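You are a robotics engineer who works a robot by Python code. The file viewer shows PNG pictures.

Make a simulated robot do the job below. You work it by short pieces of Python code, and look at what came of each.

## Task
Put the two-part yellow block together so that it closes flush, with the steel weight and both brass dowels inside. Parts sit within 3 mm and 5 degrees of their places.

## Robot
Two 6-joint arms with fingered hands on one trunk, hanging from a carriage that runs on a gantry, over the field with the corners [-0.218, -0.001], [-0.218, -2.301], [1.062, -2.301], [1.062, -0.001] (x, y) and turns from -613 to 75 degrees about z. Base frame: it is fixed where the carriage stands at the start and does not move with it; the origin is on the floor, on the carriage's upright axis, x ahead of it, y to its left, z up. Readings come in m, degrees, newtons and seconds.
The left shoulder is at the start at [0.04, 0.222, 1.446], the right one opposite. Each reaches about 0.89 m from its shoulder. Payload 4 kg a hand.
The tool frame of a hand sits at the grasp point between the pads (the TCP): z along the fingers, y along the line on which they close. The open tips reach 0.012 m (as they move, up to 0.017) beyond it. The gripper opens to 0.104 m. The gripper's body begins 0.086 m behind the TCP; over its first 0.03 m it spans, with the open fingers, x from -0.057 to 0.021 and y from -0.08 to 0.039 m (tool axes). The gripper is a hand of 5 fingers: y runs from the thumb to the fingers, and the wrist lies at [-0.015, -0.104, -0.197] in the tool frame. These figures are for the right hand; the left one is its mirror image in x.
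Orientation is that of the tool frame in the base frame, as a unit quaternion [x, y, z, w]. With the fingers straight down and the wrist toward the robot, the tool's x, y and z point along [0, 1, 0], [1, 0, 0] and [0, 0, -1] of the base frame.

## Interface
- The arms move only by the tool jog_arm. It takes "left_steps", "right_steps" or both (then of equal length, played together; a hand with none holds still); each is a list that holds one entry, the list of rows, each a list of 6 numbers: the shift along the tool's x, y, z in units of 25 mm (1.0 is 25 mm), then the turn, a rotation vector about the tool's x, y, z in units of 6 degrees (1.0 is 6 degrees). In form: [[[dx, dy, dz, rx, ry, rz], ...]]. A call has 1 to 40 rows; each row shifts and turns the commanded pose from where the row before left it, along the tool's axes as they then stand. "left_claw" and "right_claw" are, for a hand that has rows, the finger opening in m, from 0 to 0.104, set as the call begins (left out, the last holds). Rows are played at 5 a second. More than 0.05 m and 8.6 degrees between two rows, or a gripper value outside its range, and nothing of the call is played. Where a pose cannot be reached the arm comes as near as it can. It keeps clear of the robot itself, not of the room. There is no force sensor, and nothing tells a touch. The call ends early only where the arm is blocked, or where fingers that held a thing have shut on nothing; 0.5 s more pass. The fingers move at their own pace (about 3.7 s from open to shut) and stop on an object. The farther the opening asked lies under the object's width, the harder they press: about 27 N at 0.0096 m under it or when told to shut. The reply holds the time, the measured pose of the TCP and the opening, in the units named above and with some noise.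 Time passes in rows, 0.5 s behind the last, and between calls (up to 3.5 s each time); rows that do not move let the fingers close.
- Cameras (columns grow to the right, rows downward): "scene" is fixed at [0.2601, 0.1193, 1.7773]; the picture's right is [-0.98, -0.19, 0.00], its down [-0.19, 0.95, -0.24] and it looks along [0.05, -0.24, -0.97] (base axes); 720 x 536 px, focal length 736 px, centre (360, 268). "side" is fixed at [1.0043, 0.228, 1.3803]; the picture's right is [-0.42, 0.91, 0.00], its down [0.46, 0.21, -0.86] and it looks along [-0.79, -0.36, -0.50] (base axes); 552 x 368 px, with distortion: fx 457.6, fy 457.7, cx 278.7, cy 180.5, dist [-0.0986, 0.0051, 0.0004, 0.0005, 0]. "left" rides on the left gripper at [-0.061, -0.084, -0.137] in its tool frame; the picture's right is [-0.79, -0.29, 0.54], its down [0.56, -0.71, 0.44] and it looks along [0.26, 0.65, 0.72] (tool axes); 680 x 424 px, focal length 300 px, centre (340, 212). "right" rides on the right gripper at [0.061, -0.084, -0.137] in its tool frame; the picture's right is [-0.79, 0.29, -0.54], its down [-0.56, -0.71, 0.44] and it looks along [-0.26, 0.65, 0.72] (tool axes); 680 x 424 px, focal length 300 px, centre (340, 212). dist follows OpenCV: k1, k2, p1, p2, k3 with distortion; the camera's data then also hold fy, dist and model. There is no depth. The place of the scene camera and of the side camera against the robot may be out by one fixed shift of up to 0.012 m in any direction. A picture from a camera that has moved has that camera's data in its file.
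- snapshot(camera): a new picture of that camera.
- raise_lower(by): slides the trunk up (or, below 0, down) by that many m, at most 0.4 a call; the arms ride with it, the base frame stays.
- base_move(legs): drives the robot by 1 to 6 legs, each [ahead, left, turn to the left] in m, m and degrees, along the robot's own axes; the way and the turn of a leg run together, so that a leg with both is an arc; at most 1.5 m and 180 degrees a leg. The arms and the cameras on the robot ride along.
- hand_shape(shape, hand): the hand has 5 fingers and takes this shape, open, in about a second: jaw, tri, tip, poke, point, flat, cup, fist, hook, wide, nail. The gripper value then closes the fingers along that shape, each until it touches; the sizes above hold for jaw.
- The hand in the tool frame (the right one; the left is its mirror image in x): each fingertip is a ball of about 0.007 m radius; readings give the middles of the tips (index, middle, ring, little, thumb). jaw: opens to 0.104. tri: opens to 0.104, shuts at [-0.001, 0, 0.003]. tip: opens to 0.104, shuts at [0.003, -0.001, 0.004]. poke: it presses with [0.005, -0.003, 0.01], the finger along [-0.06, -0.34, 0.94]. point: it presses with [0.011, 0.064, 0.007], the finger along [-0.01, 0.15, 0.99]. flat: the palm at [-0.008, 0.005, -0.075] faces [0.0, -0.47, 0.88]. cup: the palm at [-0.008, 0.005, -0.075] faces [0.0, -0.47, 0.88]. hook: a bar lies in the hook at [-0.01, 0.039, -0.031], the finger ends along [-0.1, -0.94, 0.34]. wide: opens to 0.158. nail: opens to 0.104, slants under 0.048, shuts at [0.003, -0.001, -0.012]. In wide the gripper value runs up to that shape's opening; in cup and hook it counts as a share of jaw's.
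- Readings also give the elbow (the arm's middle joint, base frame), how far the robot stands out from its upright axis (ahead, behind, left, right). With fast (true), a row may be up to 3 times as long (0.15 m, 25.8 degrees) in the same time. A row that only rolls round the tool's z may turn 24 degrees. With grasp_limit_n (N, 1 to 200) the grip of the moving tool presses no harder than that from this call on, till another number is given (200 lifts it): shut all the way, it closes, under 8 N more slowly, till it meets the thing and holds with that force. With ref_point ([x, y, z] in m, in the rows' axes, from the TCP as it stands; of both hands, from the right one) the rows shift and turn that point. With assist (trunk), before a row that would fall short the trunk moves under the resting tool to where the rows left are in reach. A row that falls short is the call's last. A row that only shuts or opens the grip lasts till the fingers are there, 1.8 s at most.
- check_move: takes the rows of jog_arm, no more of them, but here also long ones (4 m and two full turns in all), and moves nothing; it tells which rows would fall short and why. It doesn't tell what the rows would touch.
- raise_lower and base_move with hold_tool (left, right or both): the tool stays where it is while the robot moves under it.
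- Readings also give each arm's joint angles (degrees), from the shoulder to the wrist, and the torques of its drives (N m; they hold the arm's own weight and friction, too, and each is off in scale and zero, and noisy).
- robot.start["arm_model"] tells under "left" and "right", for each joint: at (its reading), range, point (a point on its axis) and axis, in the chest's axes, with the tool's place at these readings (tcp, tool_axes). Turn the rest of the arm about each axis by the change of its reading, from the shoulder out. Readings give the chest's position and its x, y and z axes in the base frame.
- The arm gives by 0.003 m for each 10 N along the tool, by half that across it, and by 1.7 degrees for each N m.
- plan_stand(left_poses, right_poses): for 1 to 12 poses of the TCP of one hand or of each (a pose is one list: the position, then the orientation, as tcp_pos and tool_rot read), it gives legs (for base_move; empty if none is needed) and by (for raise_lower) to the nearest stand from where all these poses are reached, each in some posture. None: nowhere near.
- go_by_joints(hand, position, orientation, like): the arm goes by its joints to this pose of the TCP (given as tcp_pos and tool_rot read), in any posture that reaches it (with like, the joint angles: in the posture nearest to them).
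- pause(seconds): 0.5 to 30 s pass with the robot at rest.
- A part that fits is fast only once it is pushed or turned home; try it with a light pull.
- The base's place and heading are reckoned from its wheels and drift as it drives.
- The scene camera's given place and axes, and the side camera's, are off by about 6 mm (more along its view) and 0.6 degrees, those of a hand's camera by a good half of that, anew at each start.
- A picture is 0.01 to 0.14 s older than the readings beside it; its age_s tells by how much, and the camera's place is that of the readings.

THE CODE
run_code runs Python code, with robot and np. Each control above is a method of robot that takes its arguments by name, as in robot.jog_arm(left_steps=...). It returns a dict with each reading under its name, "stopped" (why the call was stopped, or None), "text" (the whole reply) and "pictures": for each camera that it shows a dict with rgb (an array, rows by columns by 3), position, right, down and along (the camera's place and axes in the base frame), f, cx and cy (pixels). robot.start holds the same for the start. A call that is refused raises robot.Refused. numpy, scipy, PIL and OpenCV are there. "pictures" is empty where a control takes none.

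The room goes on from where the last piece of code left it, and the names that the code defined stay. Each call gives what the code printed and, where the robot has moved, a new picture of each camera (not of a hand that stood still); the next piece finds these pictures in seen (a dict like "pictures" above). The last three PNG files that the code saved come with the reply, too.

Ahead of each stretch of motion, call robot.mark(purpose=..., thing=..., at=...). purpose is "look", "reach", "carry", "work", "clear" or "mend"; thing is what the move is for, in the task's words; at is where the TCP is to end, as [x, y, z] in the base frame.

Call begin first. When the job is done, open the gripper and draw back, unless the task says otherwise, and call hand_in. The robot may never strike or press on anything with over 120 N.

Request:
begin()

```text
The code runs in /workdir/runs/start0.
clock: 0.0
left_tcp_pos: [0.5654, 0.2621, 1.128]
left_tool_rot: [0.707, 0.708, -0.001, 0.0]
left_opening: 0.1037
left_shape: jaw
left_fingertips: [[-0.0109, 0.0581, 0.0035], [0.0103, 0.059, 0.0036], [0.0309, 0.0593, 0.0004], [0.0542, 0.0551, -0.0184], [-0.0005, -0.0591, 0.002]]
left_joint angles: [24.1, -1.6, 0.0, 106.9, -1.5, -94.0, -0.4]
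left_joint torques: [14.93, -0.56, -0.41, 5.76, -0.67, 0.72, -0.06]
left_elbow: [0.2093, 0.2158, 1.1436]
right_tcp_pos: [0.494, -0.2255, 1.0528]
right_tool_rot: [0.709, 0.705, 0.002, 0.0]
right_opening: 0.1036
right_shape: jaw
right_fingertips: [[0.0106, 0.0577, 0.0038], [-0.0103, 0.0589, 0.0043], [-0.0309, 0.0587, 0.0006], [-0.0554, 0.0554, -0.0179], [0.0002, -0.0589, 0.0016]]
right_joint angles: [7.6, 18.5, 0.0, 113.1, -163.8, 82.5, -172.5]
right_joint torques: [10.35, 4.5, -0.28, 6.8, 0.77, -0.72, -0.02]
right_elbow: [0.114, -0.3318, 1.128]
trunk travel left (down, up): [-0.699, 0.101]
robot x, y, heading: [-0.0003, -0.002, 0.1]
stands out: [0.641, 0.094, 0.325, 0.395]
chest position: [0.0003, -0.0008, 1.4471]
chest axes: [[1.0, 0.0, 0.0], [0.0, 1.0, 0.0], [0.0, 0.0, 1.0]]
at 0 s; pictures: scene, right, left, side
```

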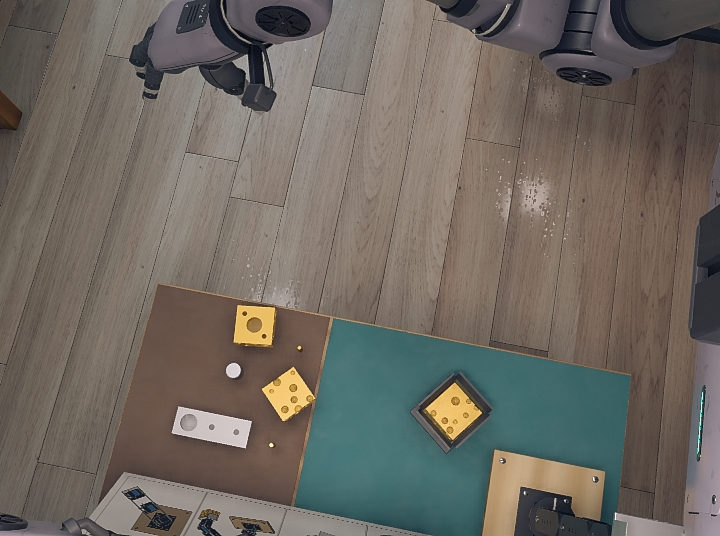

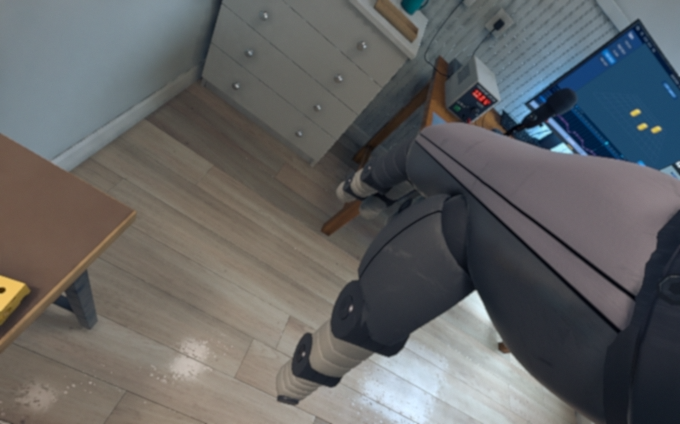

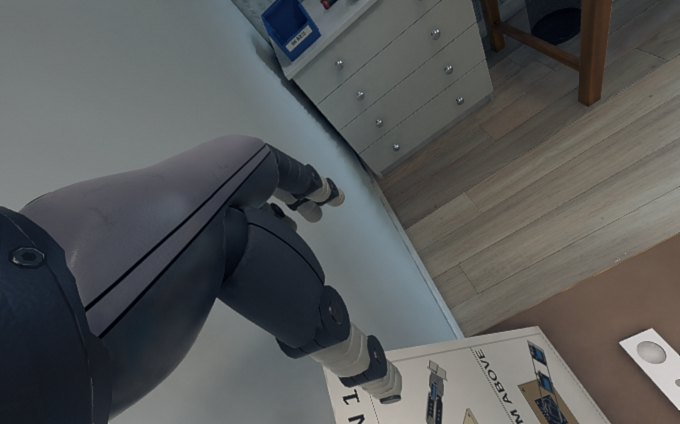

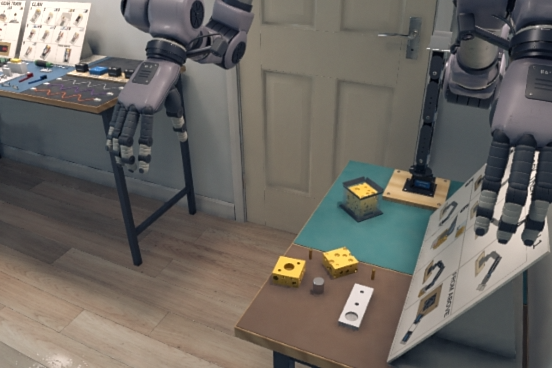

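```python
from PIL import Image
import json
S=robot.start
print(S.keys())
for k,v in S['pictures'].items():
    print(k,{a:(b if a!='rgb' else b.shape) for a,b in v.items()})
print(S['arm_model'])
def crop(p,box,sc,name):
    im=Image.fromarray(p['rgb']).crop(box)
    im=im.resize((im.width*sc,im.height*sc),Image.BICUBIC); im.save(name)
crop(S['pictures']['scene'],(160,285,340,465),6,'a.png')
crop(S['pictures']['side'],(255,230,405,340),8,'b.png')
crop(S['pictures']['scene'],(400,360,510,460),8,'c.png')
```

```text
dict_keys(['stopped', 'text', 'clock', 'left_tcp_pos', 'left_tool_rot', 'left_opening', 'left_shape', 'left_fingertips', 'left_joint angles', 'left_joint torques', 'left_elbow', 'right_tcp_pos', 'right_tool_rot', 'right_opening', 'right_shape', 'right_fingertips', 'right_joint angles', 'right_joint torques', 'right_elbow', 'trunk travel left (down, up)', 'robot x, y, heading', 'stands out', 'chest position', 'chest axes', 'pictures', 'arm_model'])
scene {'position': array([0.2601, 0.1193, 1.7773]), 'right': array([-0.9812, -0.1928,  0.    ]), 'down': array([-0.187 ,  0.9518, -0.2431]), 'along': array([ 0.0469, -0.2385, -0.97  ]), 'f': 736.3, 'cx': 360.0, 'cy': 268.0, 'age_s': 0.058, 'rgb': (536, 720, 3)}
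right {'position': array([ 0.4074, -0.1637,  1.1892]), 'right': array([ 0.2823, -0.7925,  0.5406]), 'down': array([-0.7063, -0.553 , -0.4419]), 'along': array([ 0.6492, -0.2572, -0.7159]), 'f': 300.2, 'cx': 340.0, 'cy': 212.0, 'age_s': 0.053, 'rgb': (424, 680, 3)}
left {'position': array([0.4804, 0.1993, 1.2644]), 'right': array([-0.2884, -0.7894, -0.5419]), 'down': array([-0.7056,  0.5577, -0.4372]), 'along': array([ 0.6473,  0.2563, -0.7178]), 'f': 300.2, 'cx': 340.0, 'cy': 212.0, 'age_s': 0.036, 'rgb': (424, 680, 3)}
side {'position': array([1.0043, 0.228 , 1.3803]), 'right': array([-0.4178,  0.9086,  0.    ]), 'down': array([ 0.4575,  0.2104, -0.864 ]), 'along': array([-0.785 , -0.361 , -0.5035]), 'f': 457.6, 'cx': 278.7, 'cy': 180.5, 'fy': 457.7, 'dist': array([-0.0986,  0.0051,  0.0004,  0.0005,  0.    ]), 'model': 'radial', 'age_s': 0.086, 'rgb': (368, 552, 3)}
{'left': {'at': [24.09, -1.58, 0.0, 106.91, -1.54, -94.0, -0.44], 'range': [[-66.0, 170.0], [-23.0, 147.0], [0.0, 0.0], [2.0, 144.0], [-164.0, 164.0], [-115.0, 115.0], [-172.0, 172.0]], 'point': [[0.04, 0.1524, 0.0], [0.04, 0.223, 0.0], [0.0821, 0.2201, -0.0942], [0.208, 0.2135, -0.3017], [0.3025, 0.2135, -0.2597], [0.4606, 0.2777, -0.1222], [0.4937, 0.2777, -0.1661]], 'axis': [[0.0, -1.0, 0.0], [0.9129, 0.0, 0.4081], [0.0, 0.0, 0.0], [-0.0113, -0.9996, 0.0252], [-0.7547, -0.008, -0.656], [0.0064, -1.0, 0.0049], [-0.6018, 0.0001, 0.7987]], 'slides': [False, False, False, False, False, False, False], 'tcp': [0.565, 0.2627, -0.3195], 'tool_axes': [[-0.0002, 1.0, -0.0002], [1.0, 0.0002, -0.0001], [-0.0001, -0.0002, -1.0]]}, 'right': {'at': [7.61, 18.47, 0.0, 113.09, -163.83, 82.45, -172.46], 'range': [[-66.0, 170.0], [-23.0, 147.0], [0.0, 0.0], [2.0, 144.0], [-164.0, 164.0], [-115.0, 115.0], [-172.0, 172.0]],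 'point': [[0.04, -0.1523, 0.0], [0.04, -0.223, 0.0], [0.053, -0.2557, -0.097], [0.1132, -0.332, -0.3195], [0.2137, -0.3286, -0.2956], [0.3886, -0.2404, -0.1973], [0.4219, -0.2404, -0.2411]], 'axis': [[0.0, -1.0, 0.0], [-0.9912, 0.0, -0.1324], [0.0, 0.0, 0.0], [-0.0419, -0.9485, 0.3141], [0.8625, 0.1243, 0.4905], [-0.1001, 0.9921, -0.0753], [0.605, 0.0006, -0.7962]], 'slides': [False, False, False, False, False, False, False], 'tcp': [0.4939, -0.225, -0.3941], 'tool_axes': [[0.0044, 1.0, 0.0042], [1.0, -0.0045, 0.004], [0.004, 0.0041, -1.0]]}}
at 0 s; pictures: a.png, b.png, c.png
```

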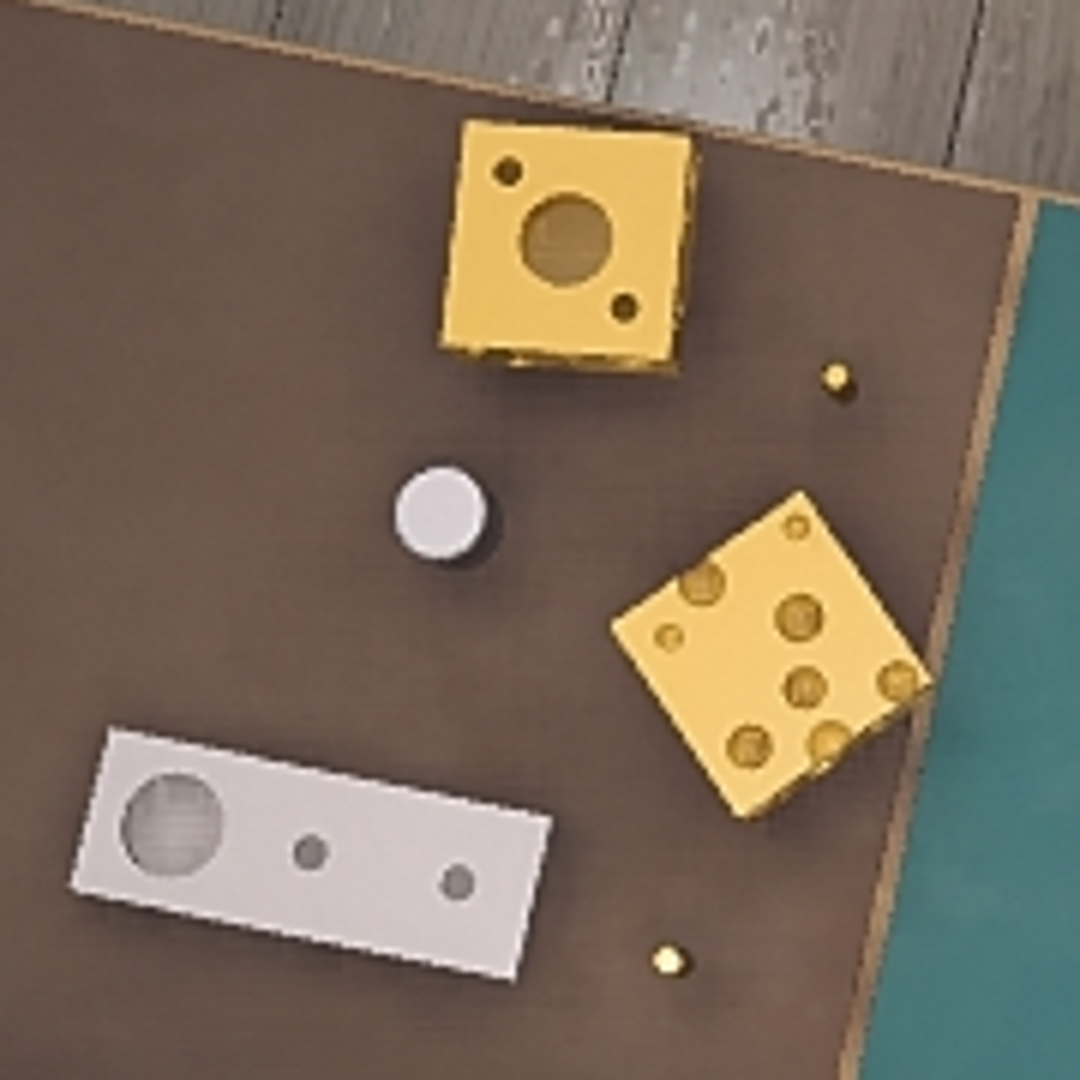

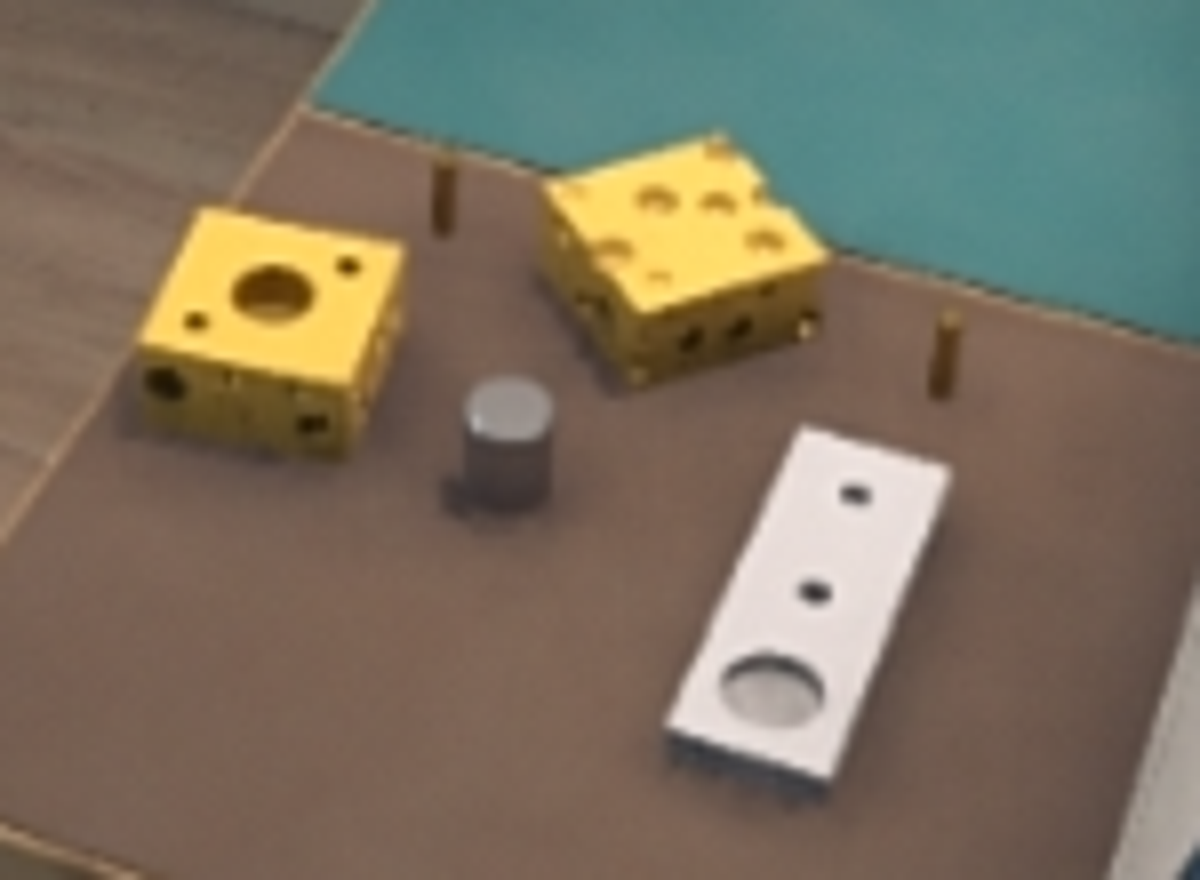

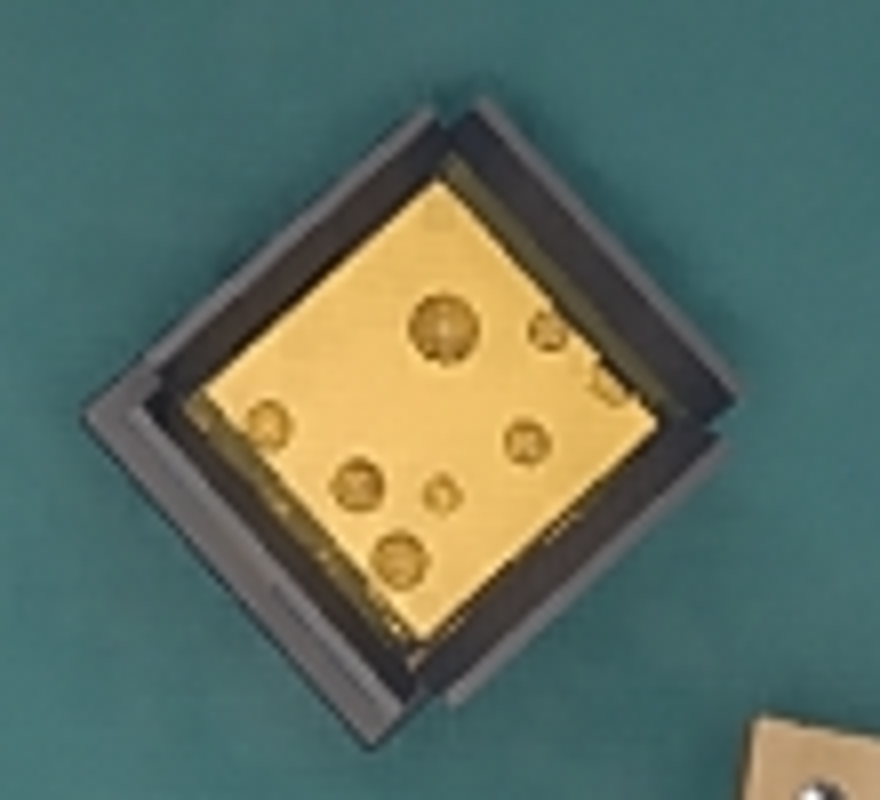

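```python
import cv2
from scipy.spatial.transform import Rotation as R
def snap(cam,n=1):
    ps=[robot.snapshot(camera=cam)['pictures'][cam] for i in range(n)]
    p=dict(ps[-1]); p['rgb']=np.clip(np.mean([q['rgb'].astype(float) for q in ps],0)+.5,0,255).astype(np.uint8)
    for k in ['position','right','down','along']:
        p[k]=np.mean([q[k] for q in ps],0)
    return p
def ray(p,uv):
    x=(uv[0]-p['cx'])/p['f']; y=(uv[1]-p['cy'])/p.get('fy',p['f'])
    if 'dist' in p:
        K=np.array([[p['f'],0,p['cx']],[0,p['fy'],p['cy']],[0,0,1]])
        x,y=cv2.undistortPoints(np.array([[uv]],float),K,np.array(p['dist']))[0,0]
    d=p['right']*x+p['down']*y+p['along']
    return np.array(p['position']),d/np.linalg.norm(d)
def proj(p,X):
    X=np.atleast_2d(X)-p['position']
    z=X@p['along']; x=X@p['right']/z; y=X@p['down']/z
    if 'dist' in p:
        k1,k2,p1,p2,k3=p['dist']; r2=x*x+y*y; s=1+k1*r2+k2*r2*r2+k3*r2**3
        x,y=x*s+2*p1*x*y+p2*(r2+2*x*x), y*s+p1*(r2+2*y*y)+2*p2*x*y
    return np.stack([x*p['f']+p['cx'],y*p.get('fy',p['f'])+p['cy']],1)
def onz(p,uv,z):
    o,d=ray(p,uv); return o+d*(z-o[2])/d[2]
def tri(rays):
    A=np.zeros((3,3));b=np.zeros(3)
    for o,d in rays:
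        M=np.eye(3)-np.outer(d,d);A+=M;b+=M@o
    X=np.linalg.solve(A,b)
    return X,[np.linalg.norm(np.cross(X-o,d)) for o,d in rays]
np.set_printoptions(precision=4,suppress=True,linewidth=160)
r=robot.snapshot(camera='scene'); print(r['text'])
sc0=snap('scene',6); sd0=snap('side',6); l0=snap('left',2); r0=snap('right',2)
print(robot.snapshot(camera='scene')['text'][:100])
A=lambda x,y:(160+x/6,285+y/6)
B=lambda x,y:(255+x/8,230+y/8)
pairs={'b1':((465,121),(138,341)),'b2':((693,134),(200,208)),'b3':((669,360),(404,244)),'b4':((441,345),(354,385)),
'h1':((508,170),(196,320)),'h2':((624,306),(348,265)),'pk':((566,239),(273,293)),
'w':((440,512),(509,408)),'d1':((835,376),(445,157)),'d2':((667,960),(950,317)),
't1':((801,491),(541,184)),'t2':((932,682),(719,132)),'t3':((742,818),(829,259)),'t4':((611,625),(644,315)),
'p1':((110,729),(667,726)),'p2':((552,817),(803,425)),'p3':((515,981),(951,467)),'p4':((72,889),(830,780))}
for k,(a,b) in pairs.items():
    print(k,*tri([ray(sc0,A(*a)),ray(sd0,B(*b))]))
crop(sc0,(160,285,340,465),6,'a.png')
crop(sd0,(255,230,405,340),8,'b.png')
crop(sd0,(200,100,552,368),3,'c.png')
```

```text
taken
taken
b1 [ 0.4532 -0.0351  0.8362] [np.float64(0.002696266326942405), np.float64(0.002696266326942295)]
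b2 [ 0.4043 -0.0423  0.8346] [np.float64(0.002857517442396368), np.float64(0.0028575174423964085)]
b3 [0.3983 0.0065 0.8362] [np.float64(0.003356871472544551), np.float64(0.0033568714725445074)]
b4 [0.4467 0.0136 0.8365] [np.float64(0.0026333359175108695), np.float64(0.00263333591751095)]
h1 [ 0.4415 -0.0264  0.8362] [np.float64(0.0027035291196405354), np.float64(0.0027035291196406035)]
h2 [ 0.4103 -0.0026  0.8362] [np.float64(0.003008901215746116), np.float64(0.003008901215746072)]
pk [ 0.4259 -0.0144  0.836 ] [np.float64(0.002943584937317977), np.float64(0.002943584937317977)]
w [0.4388 0.0473 0.8359] [np.float64(0.0035176563838568726), np.float64(0.0035176563838569008)]
d1 [0.3629 0.0028 0.8343] [np.float64(0.0033606775789411375), np.float64(0.0033606775789411765)]
d2 [0.3709 0.1275 0.8362] [np.float64(0.004280468891034954), np.float64(0.004280468891034922)]
t1 [0.3646 0.0279 0.8359] [np.float64(0.0038381909041619324), np.float64(0.0038381909041618795)]
t2 [0.3291 0.0608 0.8362] [np.float64(0.004785330797226943), np.float64(0.004785330797226945)]
t3 [0.362  0.0967 0.8354] [np.float64(0.0039419133697344904), np.float64(0.003941913369734498)]
t4 [0.3978 0.0638 0.8355] [np.float64(0.0032306955602931305), np.float64(0.0032306955602930646)]
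p1 [0.4993 0.1045 0.8232] [np.float64(0.0037286702719207107), np.float64(0.0037286702719206886)]
p2 [0.403  0.104  0.8223] [np.float64(0.0039248300941279015), np.float64(0.003924830094127933)]
p3 [0.4028 0.1378 0.8226] [np.float64(0.004436486093415096), np.float64(0.004436486093415106)]
p4 [0.4988 0.1382 0.8225] [np.float64(0.0037614574244982713), np.float64(0.0037614574244982553)]
at 0 s; pictures: a.png, b.png, c.png
```

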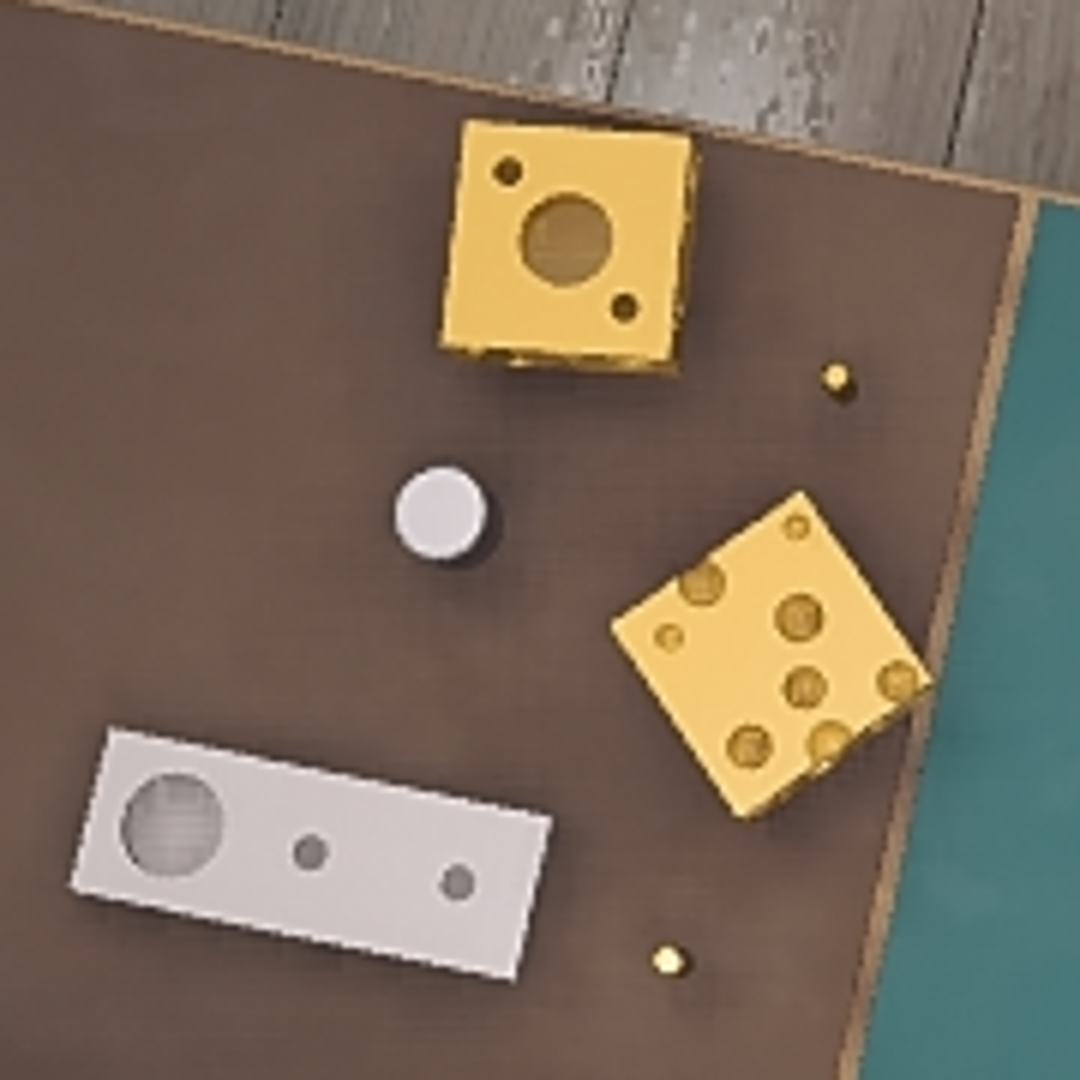

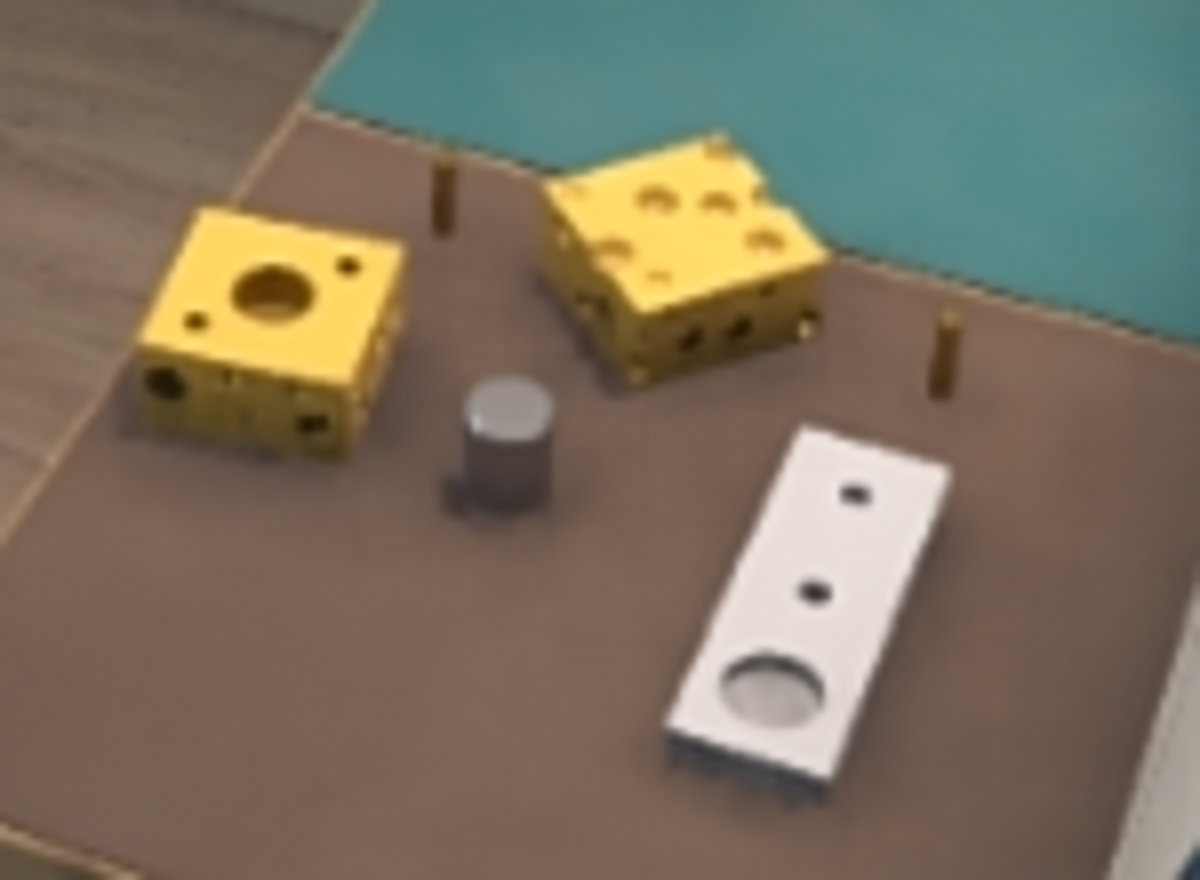

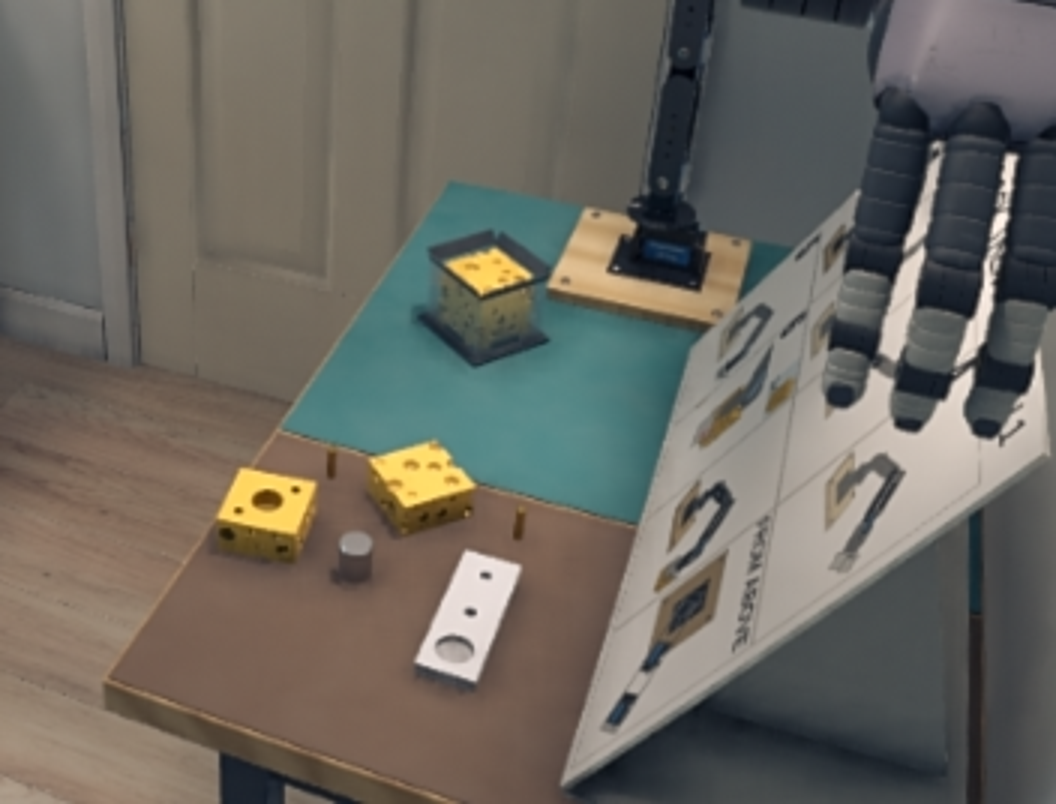

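```python
crop(r0,(250,140,450,424),4,'a.png')
crop(sd0,(95,60,215,190),8,'b.png')
crop(l0,(230,140,430,424),4,'c.png')
C=lambda x,y:(200+x/3,100+y/3)
print('board corner',tri([ray(sc0,(125,472)),ray(sd0,C(562,785))]))
print('table corner',tri([ray(sc0,(159,284.5)),ray(sd0,C(105,683))]))
print('table corner r',tri([ray(sc0,(159,284.5)),ray(r0,(135,212))]))
print('board top',tri([ray(l0,(322,362)),ray(sd0,C(1046,455))]))
print('board bottom l',tri([ray(l0,(537,326)),ray(sd0,C(562,785))]))
for nm,xy,uv in [('b4',(0.4467,0.0136),(347,460)),('t4',(0.3978,0.0638),(634,392)),('d2',(0.3709,0.1275),(940,393))]:
    o,d=ray(sd0,B(*uv)); t=np.dot(np.array(xy)-o[:2],d[:2])/np.dot(d[:2],d[:2]); print(nm,o+t*d)
r=robot.snapshot(camera='right'); print(r.keys())
for i in range(5):
    p=robot.snapshot(camera='right')['pictures']['right']; print(p['position'],p['along'],p['right'])
import inspect
print([m for m in dir(robot) if not m.startswith('_')])
```

```text
board corner (array([0.5444, 0.1953, 0.8219]), [np.float64(0.0038641565130699924), np.float64(0.0038641565130699855)])
table corner (array([ 0.5695, -0.0467,  0.8083]), [np.float64(0.002596823477284818), np.float64(0.0025968234772847545)])
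table corner r (array([ 0.5845, -0.0521,  0.7638]), [np.float64(0.0017133981932308758), np.float64(0.0017133981932308114)])
board top (array([0.547 , 0.3311, 1.0723]), [np.float64(0.006829779915429042), np.float64(0.00682977991542934)])
board bottom l (array([0.5476, 0.1867, 0.8251]), [np.float64(0.005063077781463413), np.float64(0.00506307778146345)])
b4 [0.448  0.0102 0.8152]
t4 [0.3989 0.06   0.8131]
d2 [0.3716 0.1235 0.8137]
dict_keys(['stopped', 'text', 'taken', 'pictures'])
[ 0.4074 -0.1637  1.1892] [ 0.6492 -0.2572 -0.7159] [ 0.2823 -0.7925  0.5406]
[ 0.4074 -0.1637  1.1892] [ 0.6492 -0.2572 -0.7159] [ 0.2823 -0.7925  0.5406]
[ 0.4074 -0.1637  1.1892] [ 0.6492 -0.2572 -0.7159] [ 0.2823 -0.7925  0.5406]
[ 0.4074 -0.1637  1.1892] [ 0.6492 -0.2572 -0.7159] [ 0.2823 -0.7925  0.5406]
[ 0.4074 -0.1637  1.1892] [ 0.6492 -0.2572 -0.7159] [ 0.2823 -0.7925  0.5406]
['Refused', 'start']
at 0 s; pictures: a.png, b.png, c.png
```

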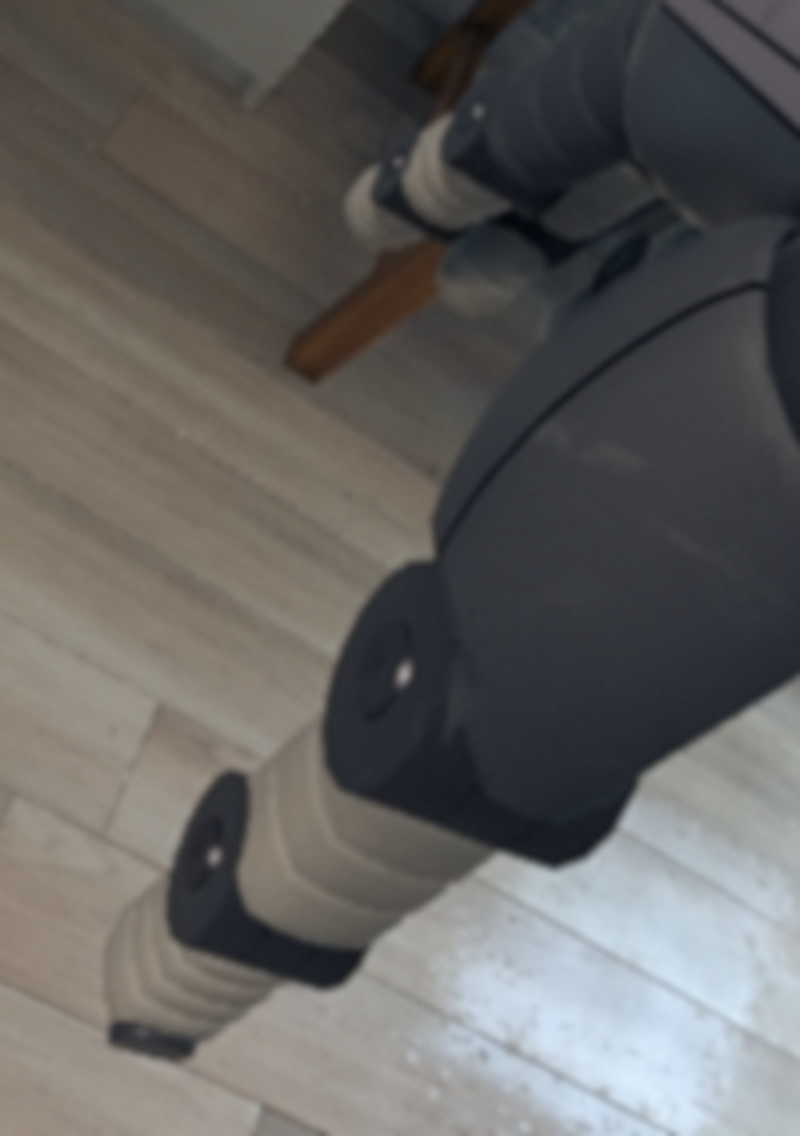

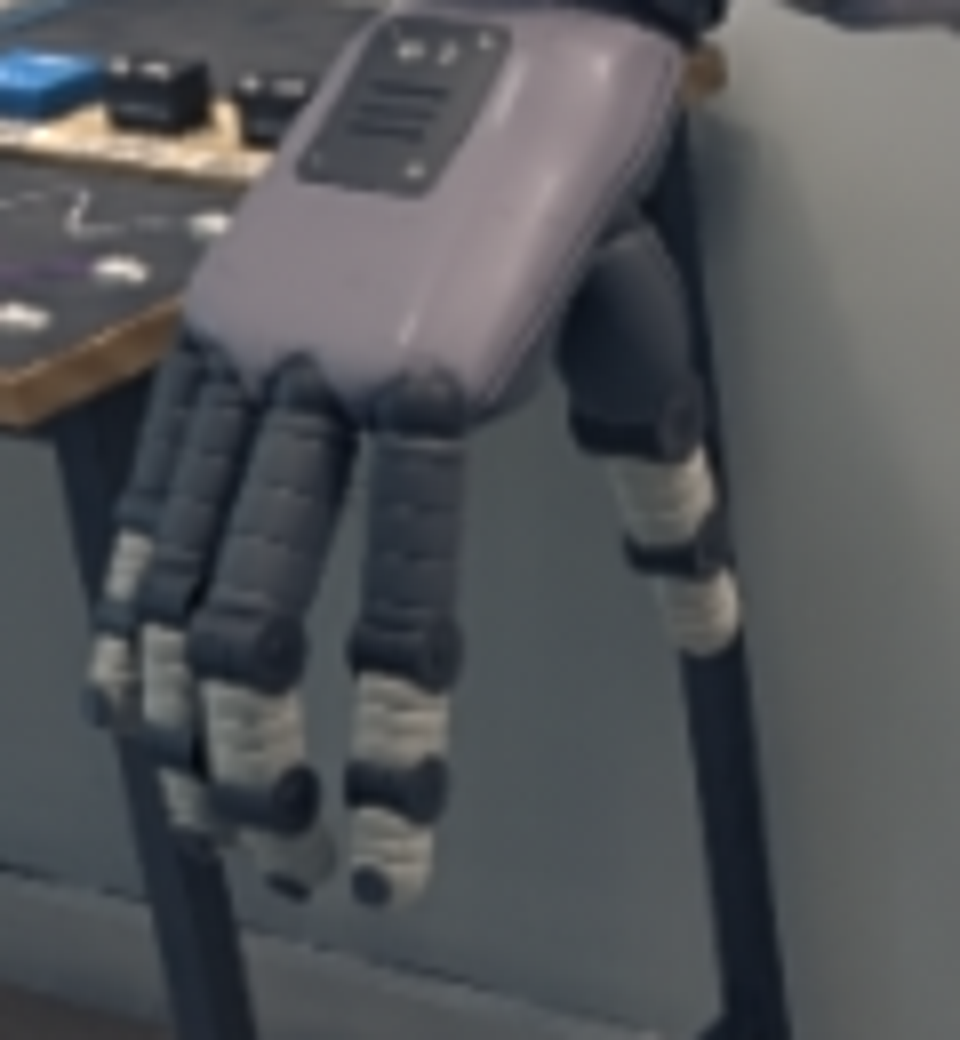

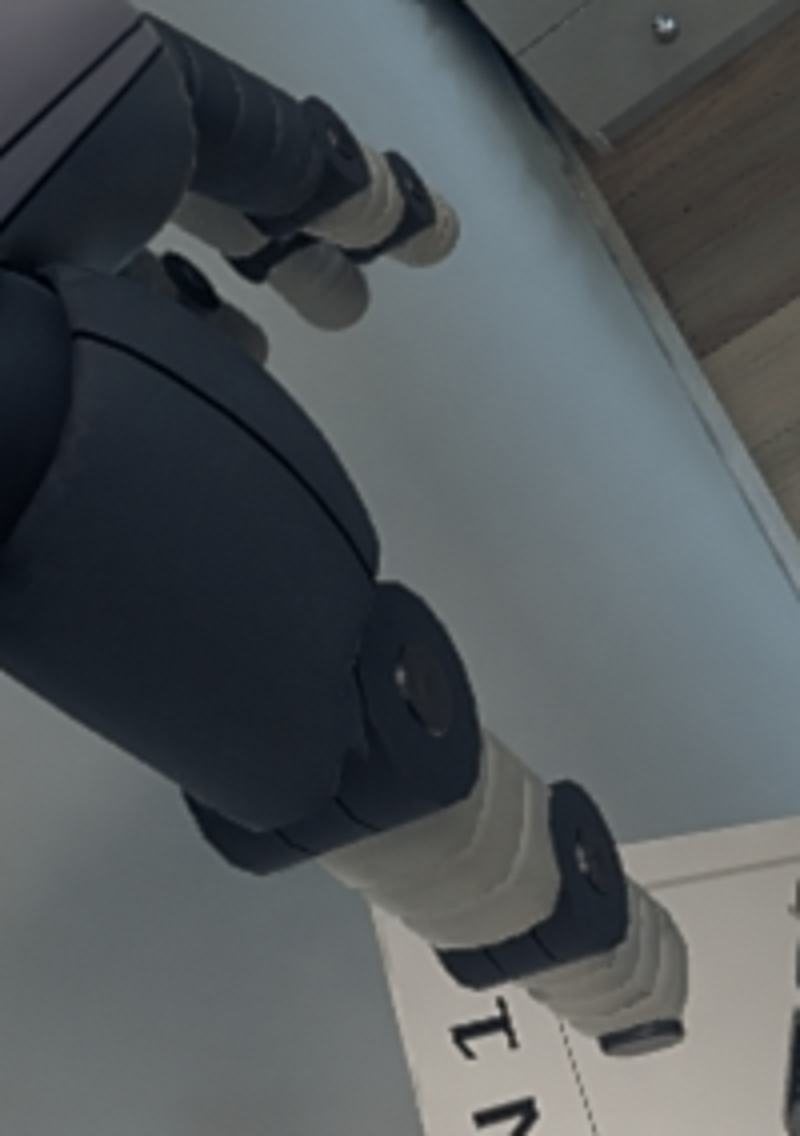

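```python
def Rt(yaw,pitch=0):
    return R.from_euler('z',yaw,degrees=True)*R.from_matrix(np.array([[0,1,0],[1,0,0],[0,0,-1.]]).T)*R.from_euler('x',-pitch,degrees=True)
def rows_between(poses):
    rows=[]
    for (p0,R0),(p1,R1) in zip(poses[:-1],poses[1:]):
        d=R0.inv().apply(np.array(p1)-p0)/0.025
        w=np.degrees((R0.inv()*R1).as_rotvec())/6
        rows.append([float(x) for x in np.r_[d,w]])
    return rows
for i in range(3):
    r=robot.pause(seconds=0.5); p=robot.snapshot(camera='right')['pictures']['right']
    Rm=R.from_quat(r['right_tool_rot'])
    print(r['right_tcp_pos'],r['right_tool_rot'],r['right_joint angles'],r['robot x, y, heading'],r['chest position'],p['position'],p['along'],Rm.inv().apply(p['position']-r['right_tcp_pos']),Rm.inv().apply(p['along']))
print(r['text'])
cur=(np.array(r['right_tcp_pos']),R.from_quat(r['right_tool_rot']))
for yaw in [0,25,52]:
    ps=[cur,([0.439,0.047,0.90],Rt(yaw)),([0.439,0.047,0.82],Rt(yaw)),([0.4415,-0.026,0.83],Rt(yaw)),([0.363,0.003,0.82],Rt(yaw)),([0.371,0.1275,0.82],Rt(yaw)),([0.363,0.062,0.82],Rt(yaw))]
    print(yaw,robot.check_move(right_steps=[rows_between(ps)])['text'])
```

```text
[0.4941, -0.2255, 1.0529] [0.709, 0.705, 0.002, 0.0] [7.6, 18.5, 0.0, 113.1, -163.8, 82.4, -172.5] [-0.0003, -0.002, 0.1] [0.0003, -0.0008, 1.4471] [ 0.4074 -0.1637  1.1893] [ 0.6494 -0.2572 -0.7157] [ 0.0617 -0.0867 -0.1365] [-0.2556  0.6488  0.7168]
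[0.4941, -0.2255, 1.0529] [0.709, 0.705, 0.002, 0.0] [7.6, 18.5, 0.0, 113.1, -163.8, 82.4, -172.5] [-0.0003, -0.002, 0.1] [0.0003, -0.0008, 1.4471] [ 0.4074 -0.1637  1.1892] [ 0.6492 -0.2572 -0.7158] [ 0.0617 -0.0867 -0.1364] [-0.2556  0.6486  0.7169]
[0.494, -0.2255, 1.0529] [0.709, 0.705, 0.002, 0.0] [7.6, 18.5, 0.0, 113.1, -163.8, 82.4, -172.5] [-0.0003, -0.002, 0.1] [0.0003, -0.0008, 1.4471] [ 0.4074 -0.1637  1.1892] [ 0.6492 -0.2572 -0.7158] [ 0.0617 -0.0866 -0.1364] [-0.2556  0.6486  0.7169]
clock: 1.5
left_tcp_pos: [0.5654, 0.2621, 1.128]
left_tool_rot: [0.707, 0.708, -0.001, 0.0]
left_opening: 0.1037
left_shape: jaw
left_fingertips: [[-0.0109, 0.0581, 0.0035], [0.0103, 0.059, 0.0036], [0.0309, 0.0593, 0.0004], [0.0542, 0.0551, -0.0184], [-0.0005, -0.0591, 0.002]]
left_joint angles: [24.1, -1.6, 0.0, 106.9, -1.5, -94.0, -0.4]
left_joint torques: [14.63, -0.6, -0.14, 6.03, -0.75, 0.74, -0.01]
left_elbow: [0.2093, 0.2158, 1.1436]
right_tcp_pos: [0.494, -0.2255, 1.0529]
right_tool_rot: [0.709, 0.705, 0.002, 0.0]
right_opening: 0.1036
right_shape: jaw
right_fingertips: [[0.0106, 0.0577, 0.0038], [-0.0103, 0.0589, 0.0043], [-0.0309, 0.0587, 0.0006], [-0.0554, 0.0554, -0.0179], [0.0002, -0.0589, 0.0016]]
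right_joint angles: [7.6, 18.5, 0.0, 113.1, -163.8, 82.4, -172.5]
right_joint torques: [10.32, 4.53, -0.32, 6.86, 0.8, -0.7, -0.01]
right_elbow: [0.114, -0.3318, 1.128]
trunk travel left (down, up): [-0.699, 0.101]
robot x, y, heading: [-0.0003, -0.002, 0.1]
stands out: [0.641, 0.094, 0.325, 0.395]
chest position: [0.0003, -0.0008, 1.4471]
chest axes: [[1.0, 0.0, 0.0], [0.0, 1.0, 0.0], [0.0, 0.0, 1.0]]
0 right hand would fall short: row 1, 2, 3, 4, 5, 6 (row 1: joint 4, 6 at its end (1 is at the shoulder); short by 0.314 m and 0.0 degrees; no clear posture reaches the last pose from here; with assist the robot looks for a place from which the rows are in reach)
right fingertips at the last pose, as now bent (base frame): [[0.421, 0.073, 0.817], [0.422, 0.052, 0.816], [0.422, 0.031, 0.82], [0.418, 0.007, 0.838], [0.304, 0.062, 0.818]]
25 right hand would fall short: row 1, 2, 3, 4, 5, 6 (row 1: joint 4, 6 at its end (1 is at the shoulder); short by 0.314 m and 26.0 degrees; no clear posture reaches the last pose from here; with assist the robot looks for a place from which the rows are in reach)
right fingertips at the last pose, as now bent (base frame): [[0.411, 0.096, 0.817], [0.421, 0.078, 0.816], [0.429, 0.059, 0.82], [0.436, 0.035, 0.838], [0.309, 0.037, 0.818]]
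52 right hand would fall short: row 1, 2, 3, 4, 5, 6 (row 1: joint 4, 6 at its end (1 is at the shoulder); short by 0.315 m and 52.0 degrees; no clear posture reaches the last pose from here; it does with the tool turned by [18.0, 24.0, 0.0] degrees about the base axes; with assist the robot looks for a place from which the rows are in reach)
right fingertips at the last pose, as now bent (base frame): [[0.39, 0.114, 0.817], [0.407, 0.102, 0.816], [0.424, 0.089, 0.82], [0.44, 0.071, 0.838], [0.327, 0.015, 0.818]]
at 2 s; pictures: scene, side
```

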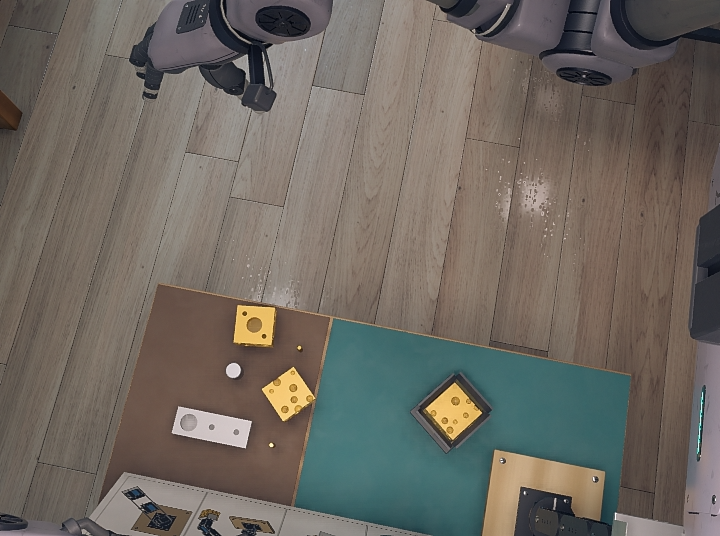

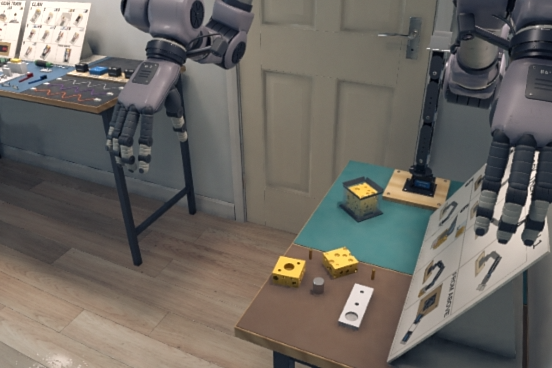

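```python
from scipy.optimize import least_squares
AM=S['arm_model']
def fk(hand,q,pts=False):
    m=AM[hand]; Rr=np.eye(3); t=np.zeros(3); P=[]
    for i in range(7):
        a=np.array(m['axis'][i]); p=np.array(m['point'][i]); P.append(Rr@p+t)
        if not a.any(): continue
        Ri=R.from_rotvec(a/np.linalg.norm(a)*np.radians(q[i]-m['at'][i])).as_matrix()
        t=t+Rr@(p-Ri@p); Rr=Rr@Ri
    out=(Rr@np.array(m['tcp'])+t, R.from_matrix(Rr@np.array(m['tool_axes']).T))
    return out+(P,) if pts else out
def ik(hand,p,Rr,stand,q0=None):
    x,y,h,z=stand; Rh=R.from_euler('z',h,degrees=True)
    pl=Rh.inv().apply(np.array(p)-[x,y,z]); Rl=Rh.inv()*Rr
    idx=[0,1,3,4,5,6]; rg=np.array(AM[hand]['range'])[idx]
    q0=np.array(q0 if q0 is not None else [10,10,0,90,0,-70,0],float)
    def f(v):
        q=np.zeros(7);q[idx]=v; a,b=fk(hand,q)
        return np.r_[a-pl,0.2*(b.inv()*Rl).as_rotvec()]
    s=least_squares(f,np.clip(q0[idx],rg[:,0]+.1,rg[:,1]-.1),bounds=(rg[:,0],rg[:,1]))
    q=np.zeros(7);q[idx]=s.x
    return q,np.linalg.norm(s.fun),min(np.min(s.x-rg[:,0]),np.min(rg[:,1]-s.x))
T=[('w',[0.439,0.047,0.83],Rt(55)),('h1',[0.4415,-0.026,0.845],Rt(55)),('h2',[0.41,0,0.845],Rt(70)),('d1',[0.363,0.003,0.83],Rt(80)),('d2',[0.371,0.1275,0.83],Rt(60)),('lid',[0.363,0.062,0.83],Rt(47.5)),('p8',[0.426,-0.014,0.85],Rt(8)),('p98',[0.426,-0.014,0.85],Rt(98)),('show',[0.47,0.03,1.0],Rt(20,60))]
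print(Rt(0,60).as_matrix())
for st in [(0.30,-0.45,55,1.447),(0.30,-0.40,55,1.447),(0.33,-0.45,55,1.38),(0.25,-0.42,45,1.38),(0.38,-0.47,60,1.36)]:
    print(st)
    for n,p,Rr in T:
        q,e,mg=ik('left',p,Rr,st); print('  ',n,q.round(0),round(e,4),round(mg))
print('other table',onz(sd0,(103,110),0.8),onz(sd0,(135,262),0.0),onz(sd0,(192,212),0.0))
print(robot.plan_stand(left_poses=[list(map(float,np.r_[p,Rr.as_quat()])) for n,p,Rr in T[:-1]])['text'])
```

```text
[[ 0.     0.5    0.866]
 [ 1.     0.     0.   ]
 [ 0.     0.866 -0.5  ]]
(0.3, -0.45, 55, 1.447)
   w [  2. -13.   0.  77. -16. -42.   4.] 0.0 10
   h1 [ -8. -22.   0.  87. -23. -42.   1.] 0.0 1
   h2 [ -8. -19.   0.  85. -33. -43.  24.] 0.0 4
   d1 [-11. -15.   0.  85. -38. -43.  39.] 0.0 8
   d2 [  7.  -1.   0.  73.  -5. -43.   8.] 0.0 22
   lid [ -3.  -2.   0.  86.   4. -46. -10.] 0.0 21
   p8 [ -2.  -7.   0.  92.  22. -66. -53.] 0.0 16
   p98 [ -4. -23.   0.  76. -58. -51.  65.] 0.01 0
   show [ -10.   12.    0.   98.  118.  -35. -104.] 0.0 35
(0.3, -0.4, 55, 1.447)
   w [ -5. -18.   0.  82. -21. -41.   4.] 0.0 5
   h1 [-14. -23.   0.  92. -16. -42.  -5.] 0.0213 0
   h2 [-14. -23.   0.  89. -36. -40.  23.] 0.007 0
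   d1 [-17. -20.   0.  88. -44. -40.  40.] 0.0 3
   d2 [ -1.  -5.   0.  81. -10. -44.   8.] 0.0 18
   lid [-10.  -7.   0.  92.  -0. -46. -11.] 0.0 16
   p8 [ -8. -13.   0.  98.  17. -66. -55.] 0.0 10
   p98 [-10. -23.   0.  78. -58. -45.  66.] 0.0427 0
   show [ -17.    8.    0.  104.  114.  -34. -105.] 0.0 31
(0.33, -0.45, 55, 1.38)
   w [ -2. -12.   0.  95. -12. -56.  -1.] 0.0 11
   h1 [-12. -23.   0. 105. -18. -55.  -7.] 0.0026 0
   h2 [-11. -20.   0. 103. -28. -55.  13.] 0.0 3
   d1 [-15. -15.   0. 103. -31. -54.  27.] 0.0 8
   d2 [  2.   3.   0.  91.  -1. -56.   6.] 0.0 26
   lid [ -7.   2.   0. 103.   7. -58.  -8.] 0.0 25
   p8 [ -5.  -4.   0. 108.  23. -78. -48.] 0.0 19
   p98 [ -8. -23.   0.  95. -45. -61.  47.] 0.0266 0
   show [-15.  19.   0. 114. 109. -27. -87.] 0.0 30
(0.25, -0.42, 45, 1.38)
   w [ -3. -15.   0.  94. -22. -54.  11.] 0.0 8
   h1 [-11. -23.   0. 102. -22. -54.   5.] 0.018 0
   h2 [-12. -23.   0. 100. -37. -54.  26.] 0.0045 0
   d1 [-16. -20.   0. 101. -42. -54.  40.] 0.0 3
   d2 [ -2.   1.   0.  94. -10. -56.  18.] 0.0 24
   lid [-11.  -3.   0. 104.  -4. -57.   2.] 0.0 20
   p8 [ -7.  -9.   0. 109.  15. -73. -41.] 0.0 14
   p98 [ -5. -23.   0.  91. -49. -66.  58.] 0.038 0
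   show [-19.  11.   0. 118.  96. -20. -83.] 0.0 26
(0.38, -0.47, 60, 1.36)
   w [ -1.  -9.   0.  99.  -5. -61.  -7.] 0.0 14
   h1 [-11. -20.   0. 110. -12. -62. -13.] 0.0 3
   h2 [-10. -17.   0. 108. -20. -60.   6.] 0.0 6
   d1 [-13. -11.   0. 107. -23. -58.  20.] 0.0 12
   d2 [  5.   6.   0.  92.   6. -60.   0.] 0.0 29
   lid [ -5.   6.   0. 104.  14. -63. -12.] 0.0 29
   p8 [ -3.   0.   0. 110.  29. -83. -49.] 0.0 23
   p98 [ -8. -23.   0. 100. -42. -62.  38.] 0.0166 0
   show [-13.  25.   0. 114. 113. -30. -84.] 0.0 30
other table [-0.0893 -0.9538  0.8   ] [-0.1878 -1.0537  0.    ] [-0.6473 -1.0448  0.    ]
legs: [[0.0, -0.075, 0.0], [0.0, 0.0, -30.0]]
by: 0.0
at 2 s; pictures: scene, side
```

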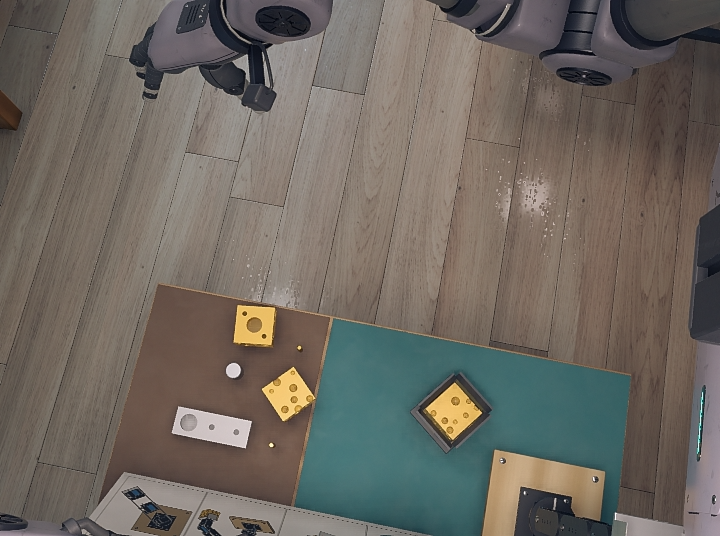

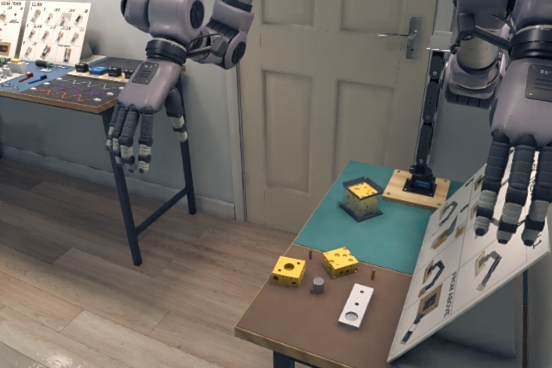

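```python
res=[]
for h in [15,30,45,60]:
  for a in [0.34,0.40,0.46]:
    for l in [0.26,0.32,0.38]:
        o=np.array([0.426,-0.014,0])-R.from_euler('z',h,degrees=True).apply([a,l,0])
        st=(o[0],o[1],h,1.447)
        out=[ik('left',p,Rr,st) for n,p,Rr in T[:-1]]
        res.append((min(o[2] for o in out),min(abs(o[0][5]) for o in out),min(o[0][3] for o in out),np.round(st,3),a,l))
for x in sorted(res,key=lambda x:-min(x[0],x[1]))[:14]: print(np.round(x[:3]),*x[3:])
```

```text
[32. 35. 74.] [ 0.585 -0.498 60.     1.447] 0.34 0.38
[31. 39. 60.] [ 0.555 -0.55  60.     1.447] 0.4 0.38
[30. 36. 37.] [ 0.525 -0.602 60.     1.447] 0.46 0.38
[28. 31. 77.] [ 0.454 -0.523 45.     1.447] 0.34 0.38
[28. 36. 67.] [ 0.412 -0.566 45.     1.447] 0.4 0.38
[27. 34. 51.] [ 0.369 -0.608 45.     1.447] 0.46 0.38
[26. 31. 80.] [ 0.322 -0.513 30.     1.447] 0.34 0.38
[25. 36. 71.] [ 0.27  -0.543 30.     1.447] 0.4 0.38
[25. 36. 59.] [ 0.218 -0.573 30.     1.447] 0.46 0.38
[24. 37. 84.] [ 0.196 -0.469 15.     1.447] 0.34 0.38
[24. 40. 76.] [ 0.138 -0.485 15.     1.447] 0.4 0.38
[24. 42. 65.] [ 0.08  -0.5   15.     1.447] 0.46 0.38
[22. 38. 52.] [ 0.473 -0.572 60.     1.447] 0.46 0.32
[21. 41. 69.] [ 0.503 -0.52  60.     1.447] 0.4 0.32
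at 2 s; pictures: none, as the robot has not moved
```

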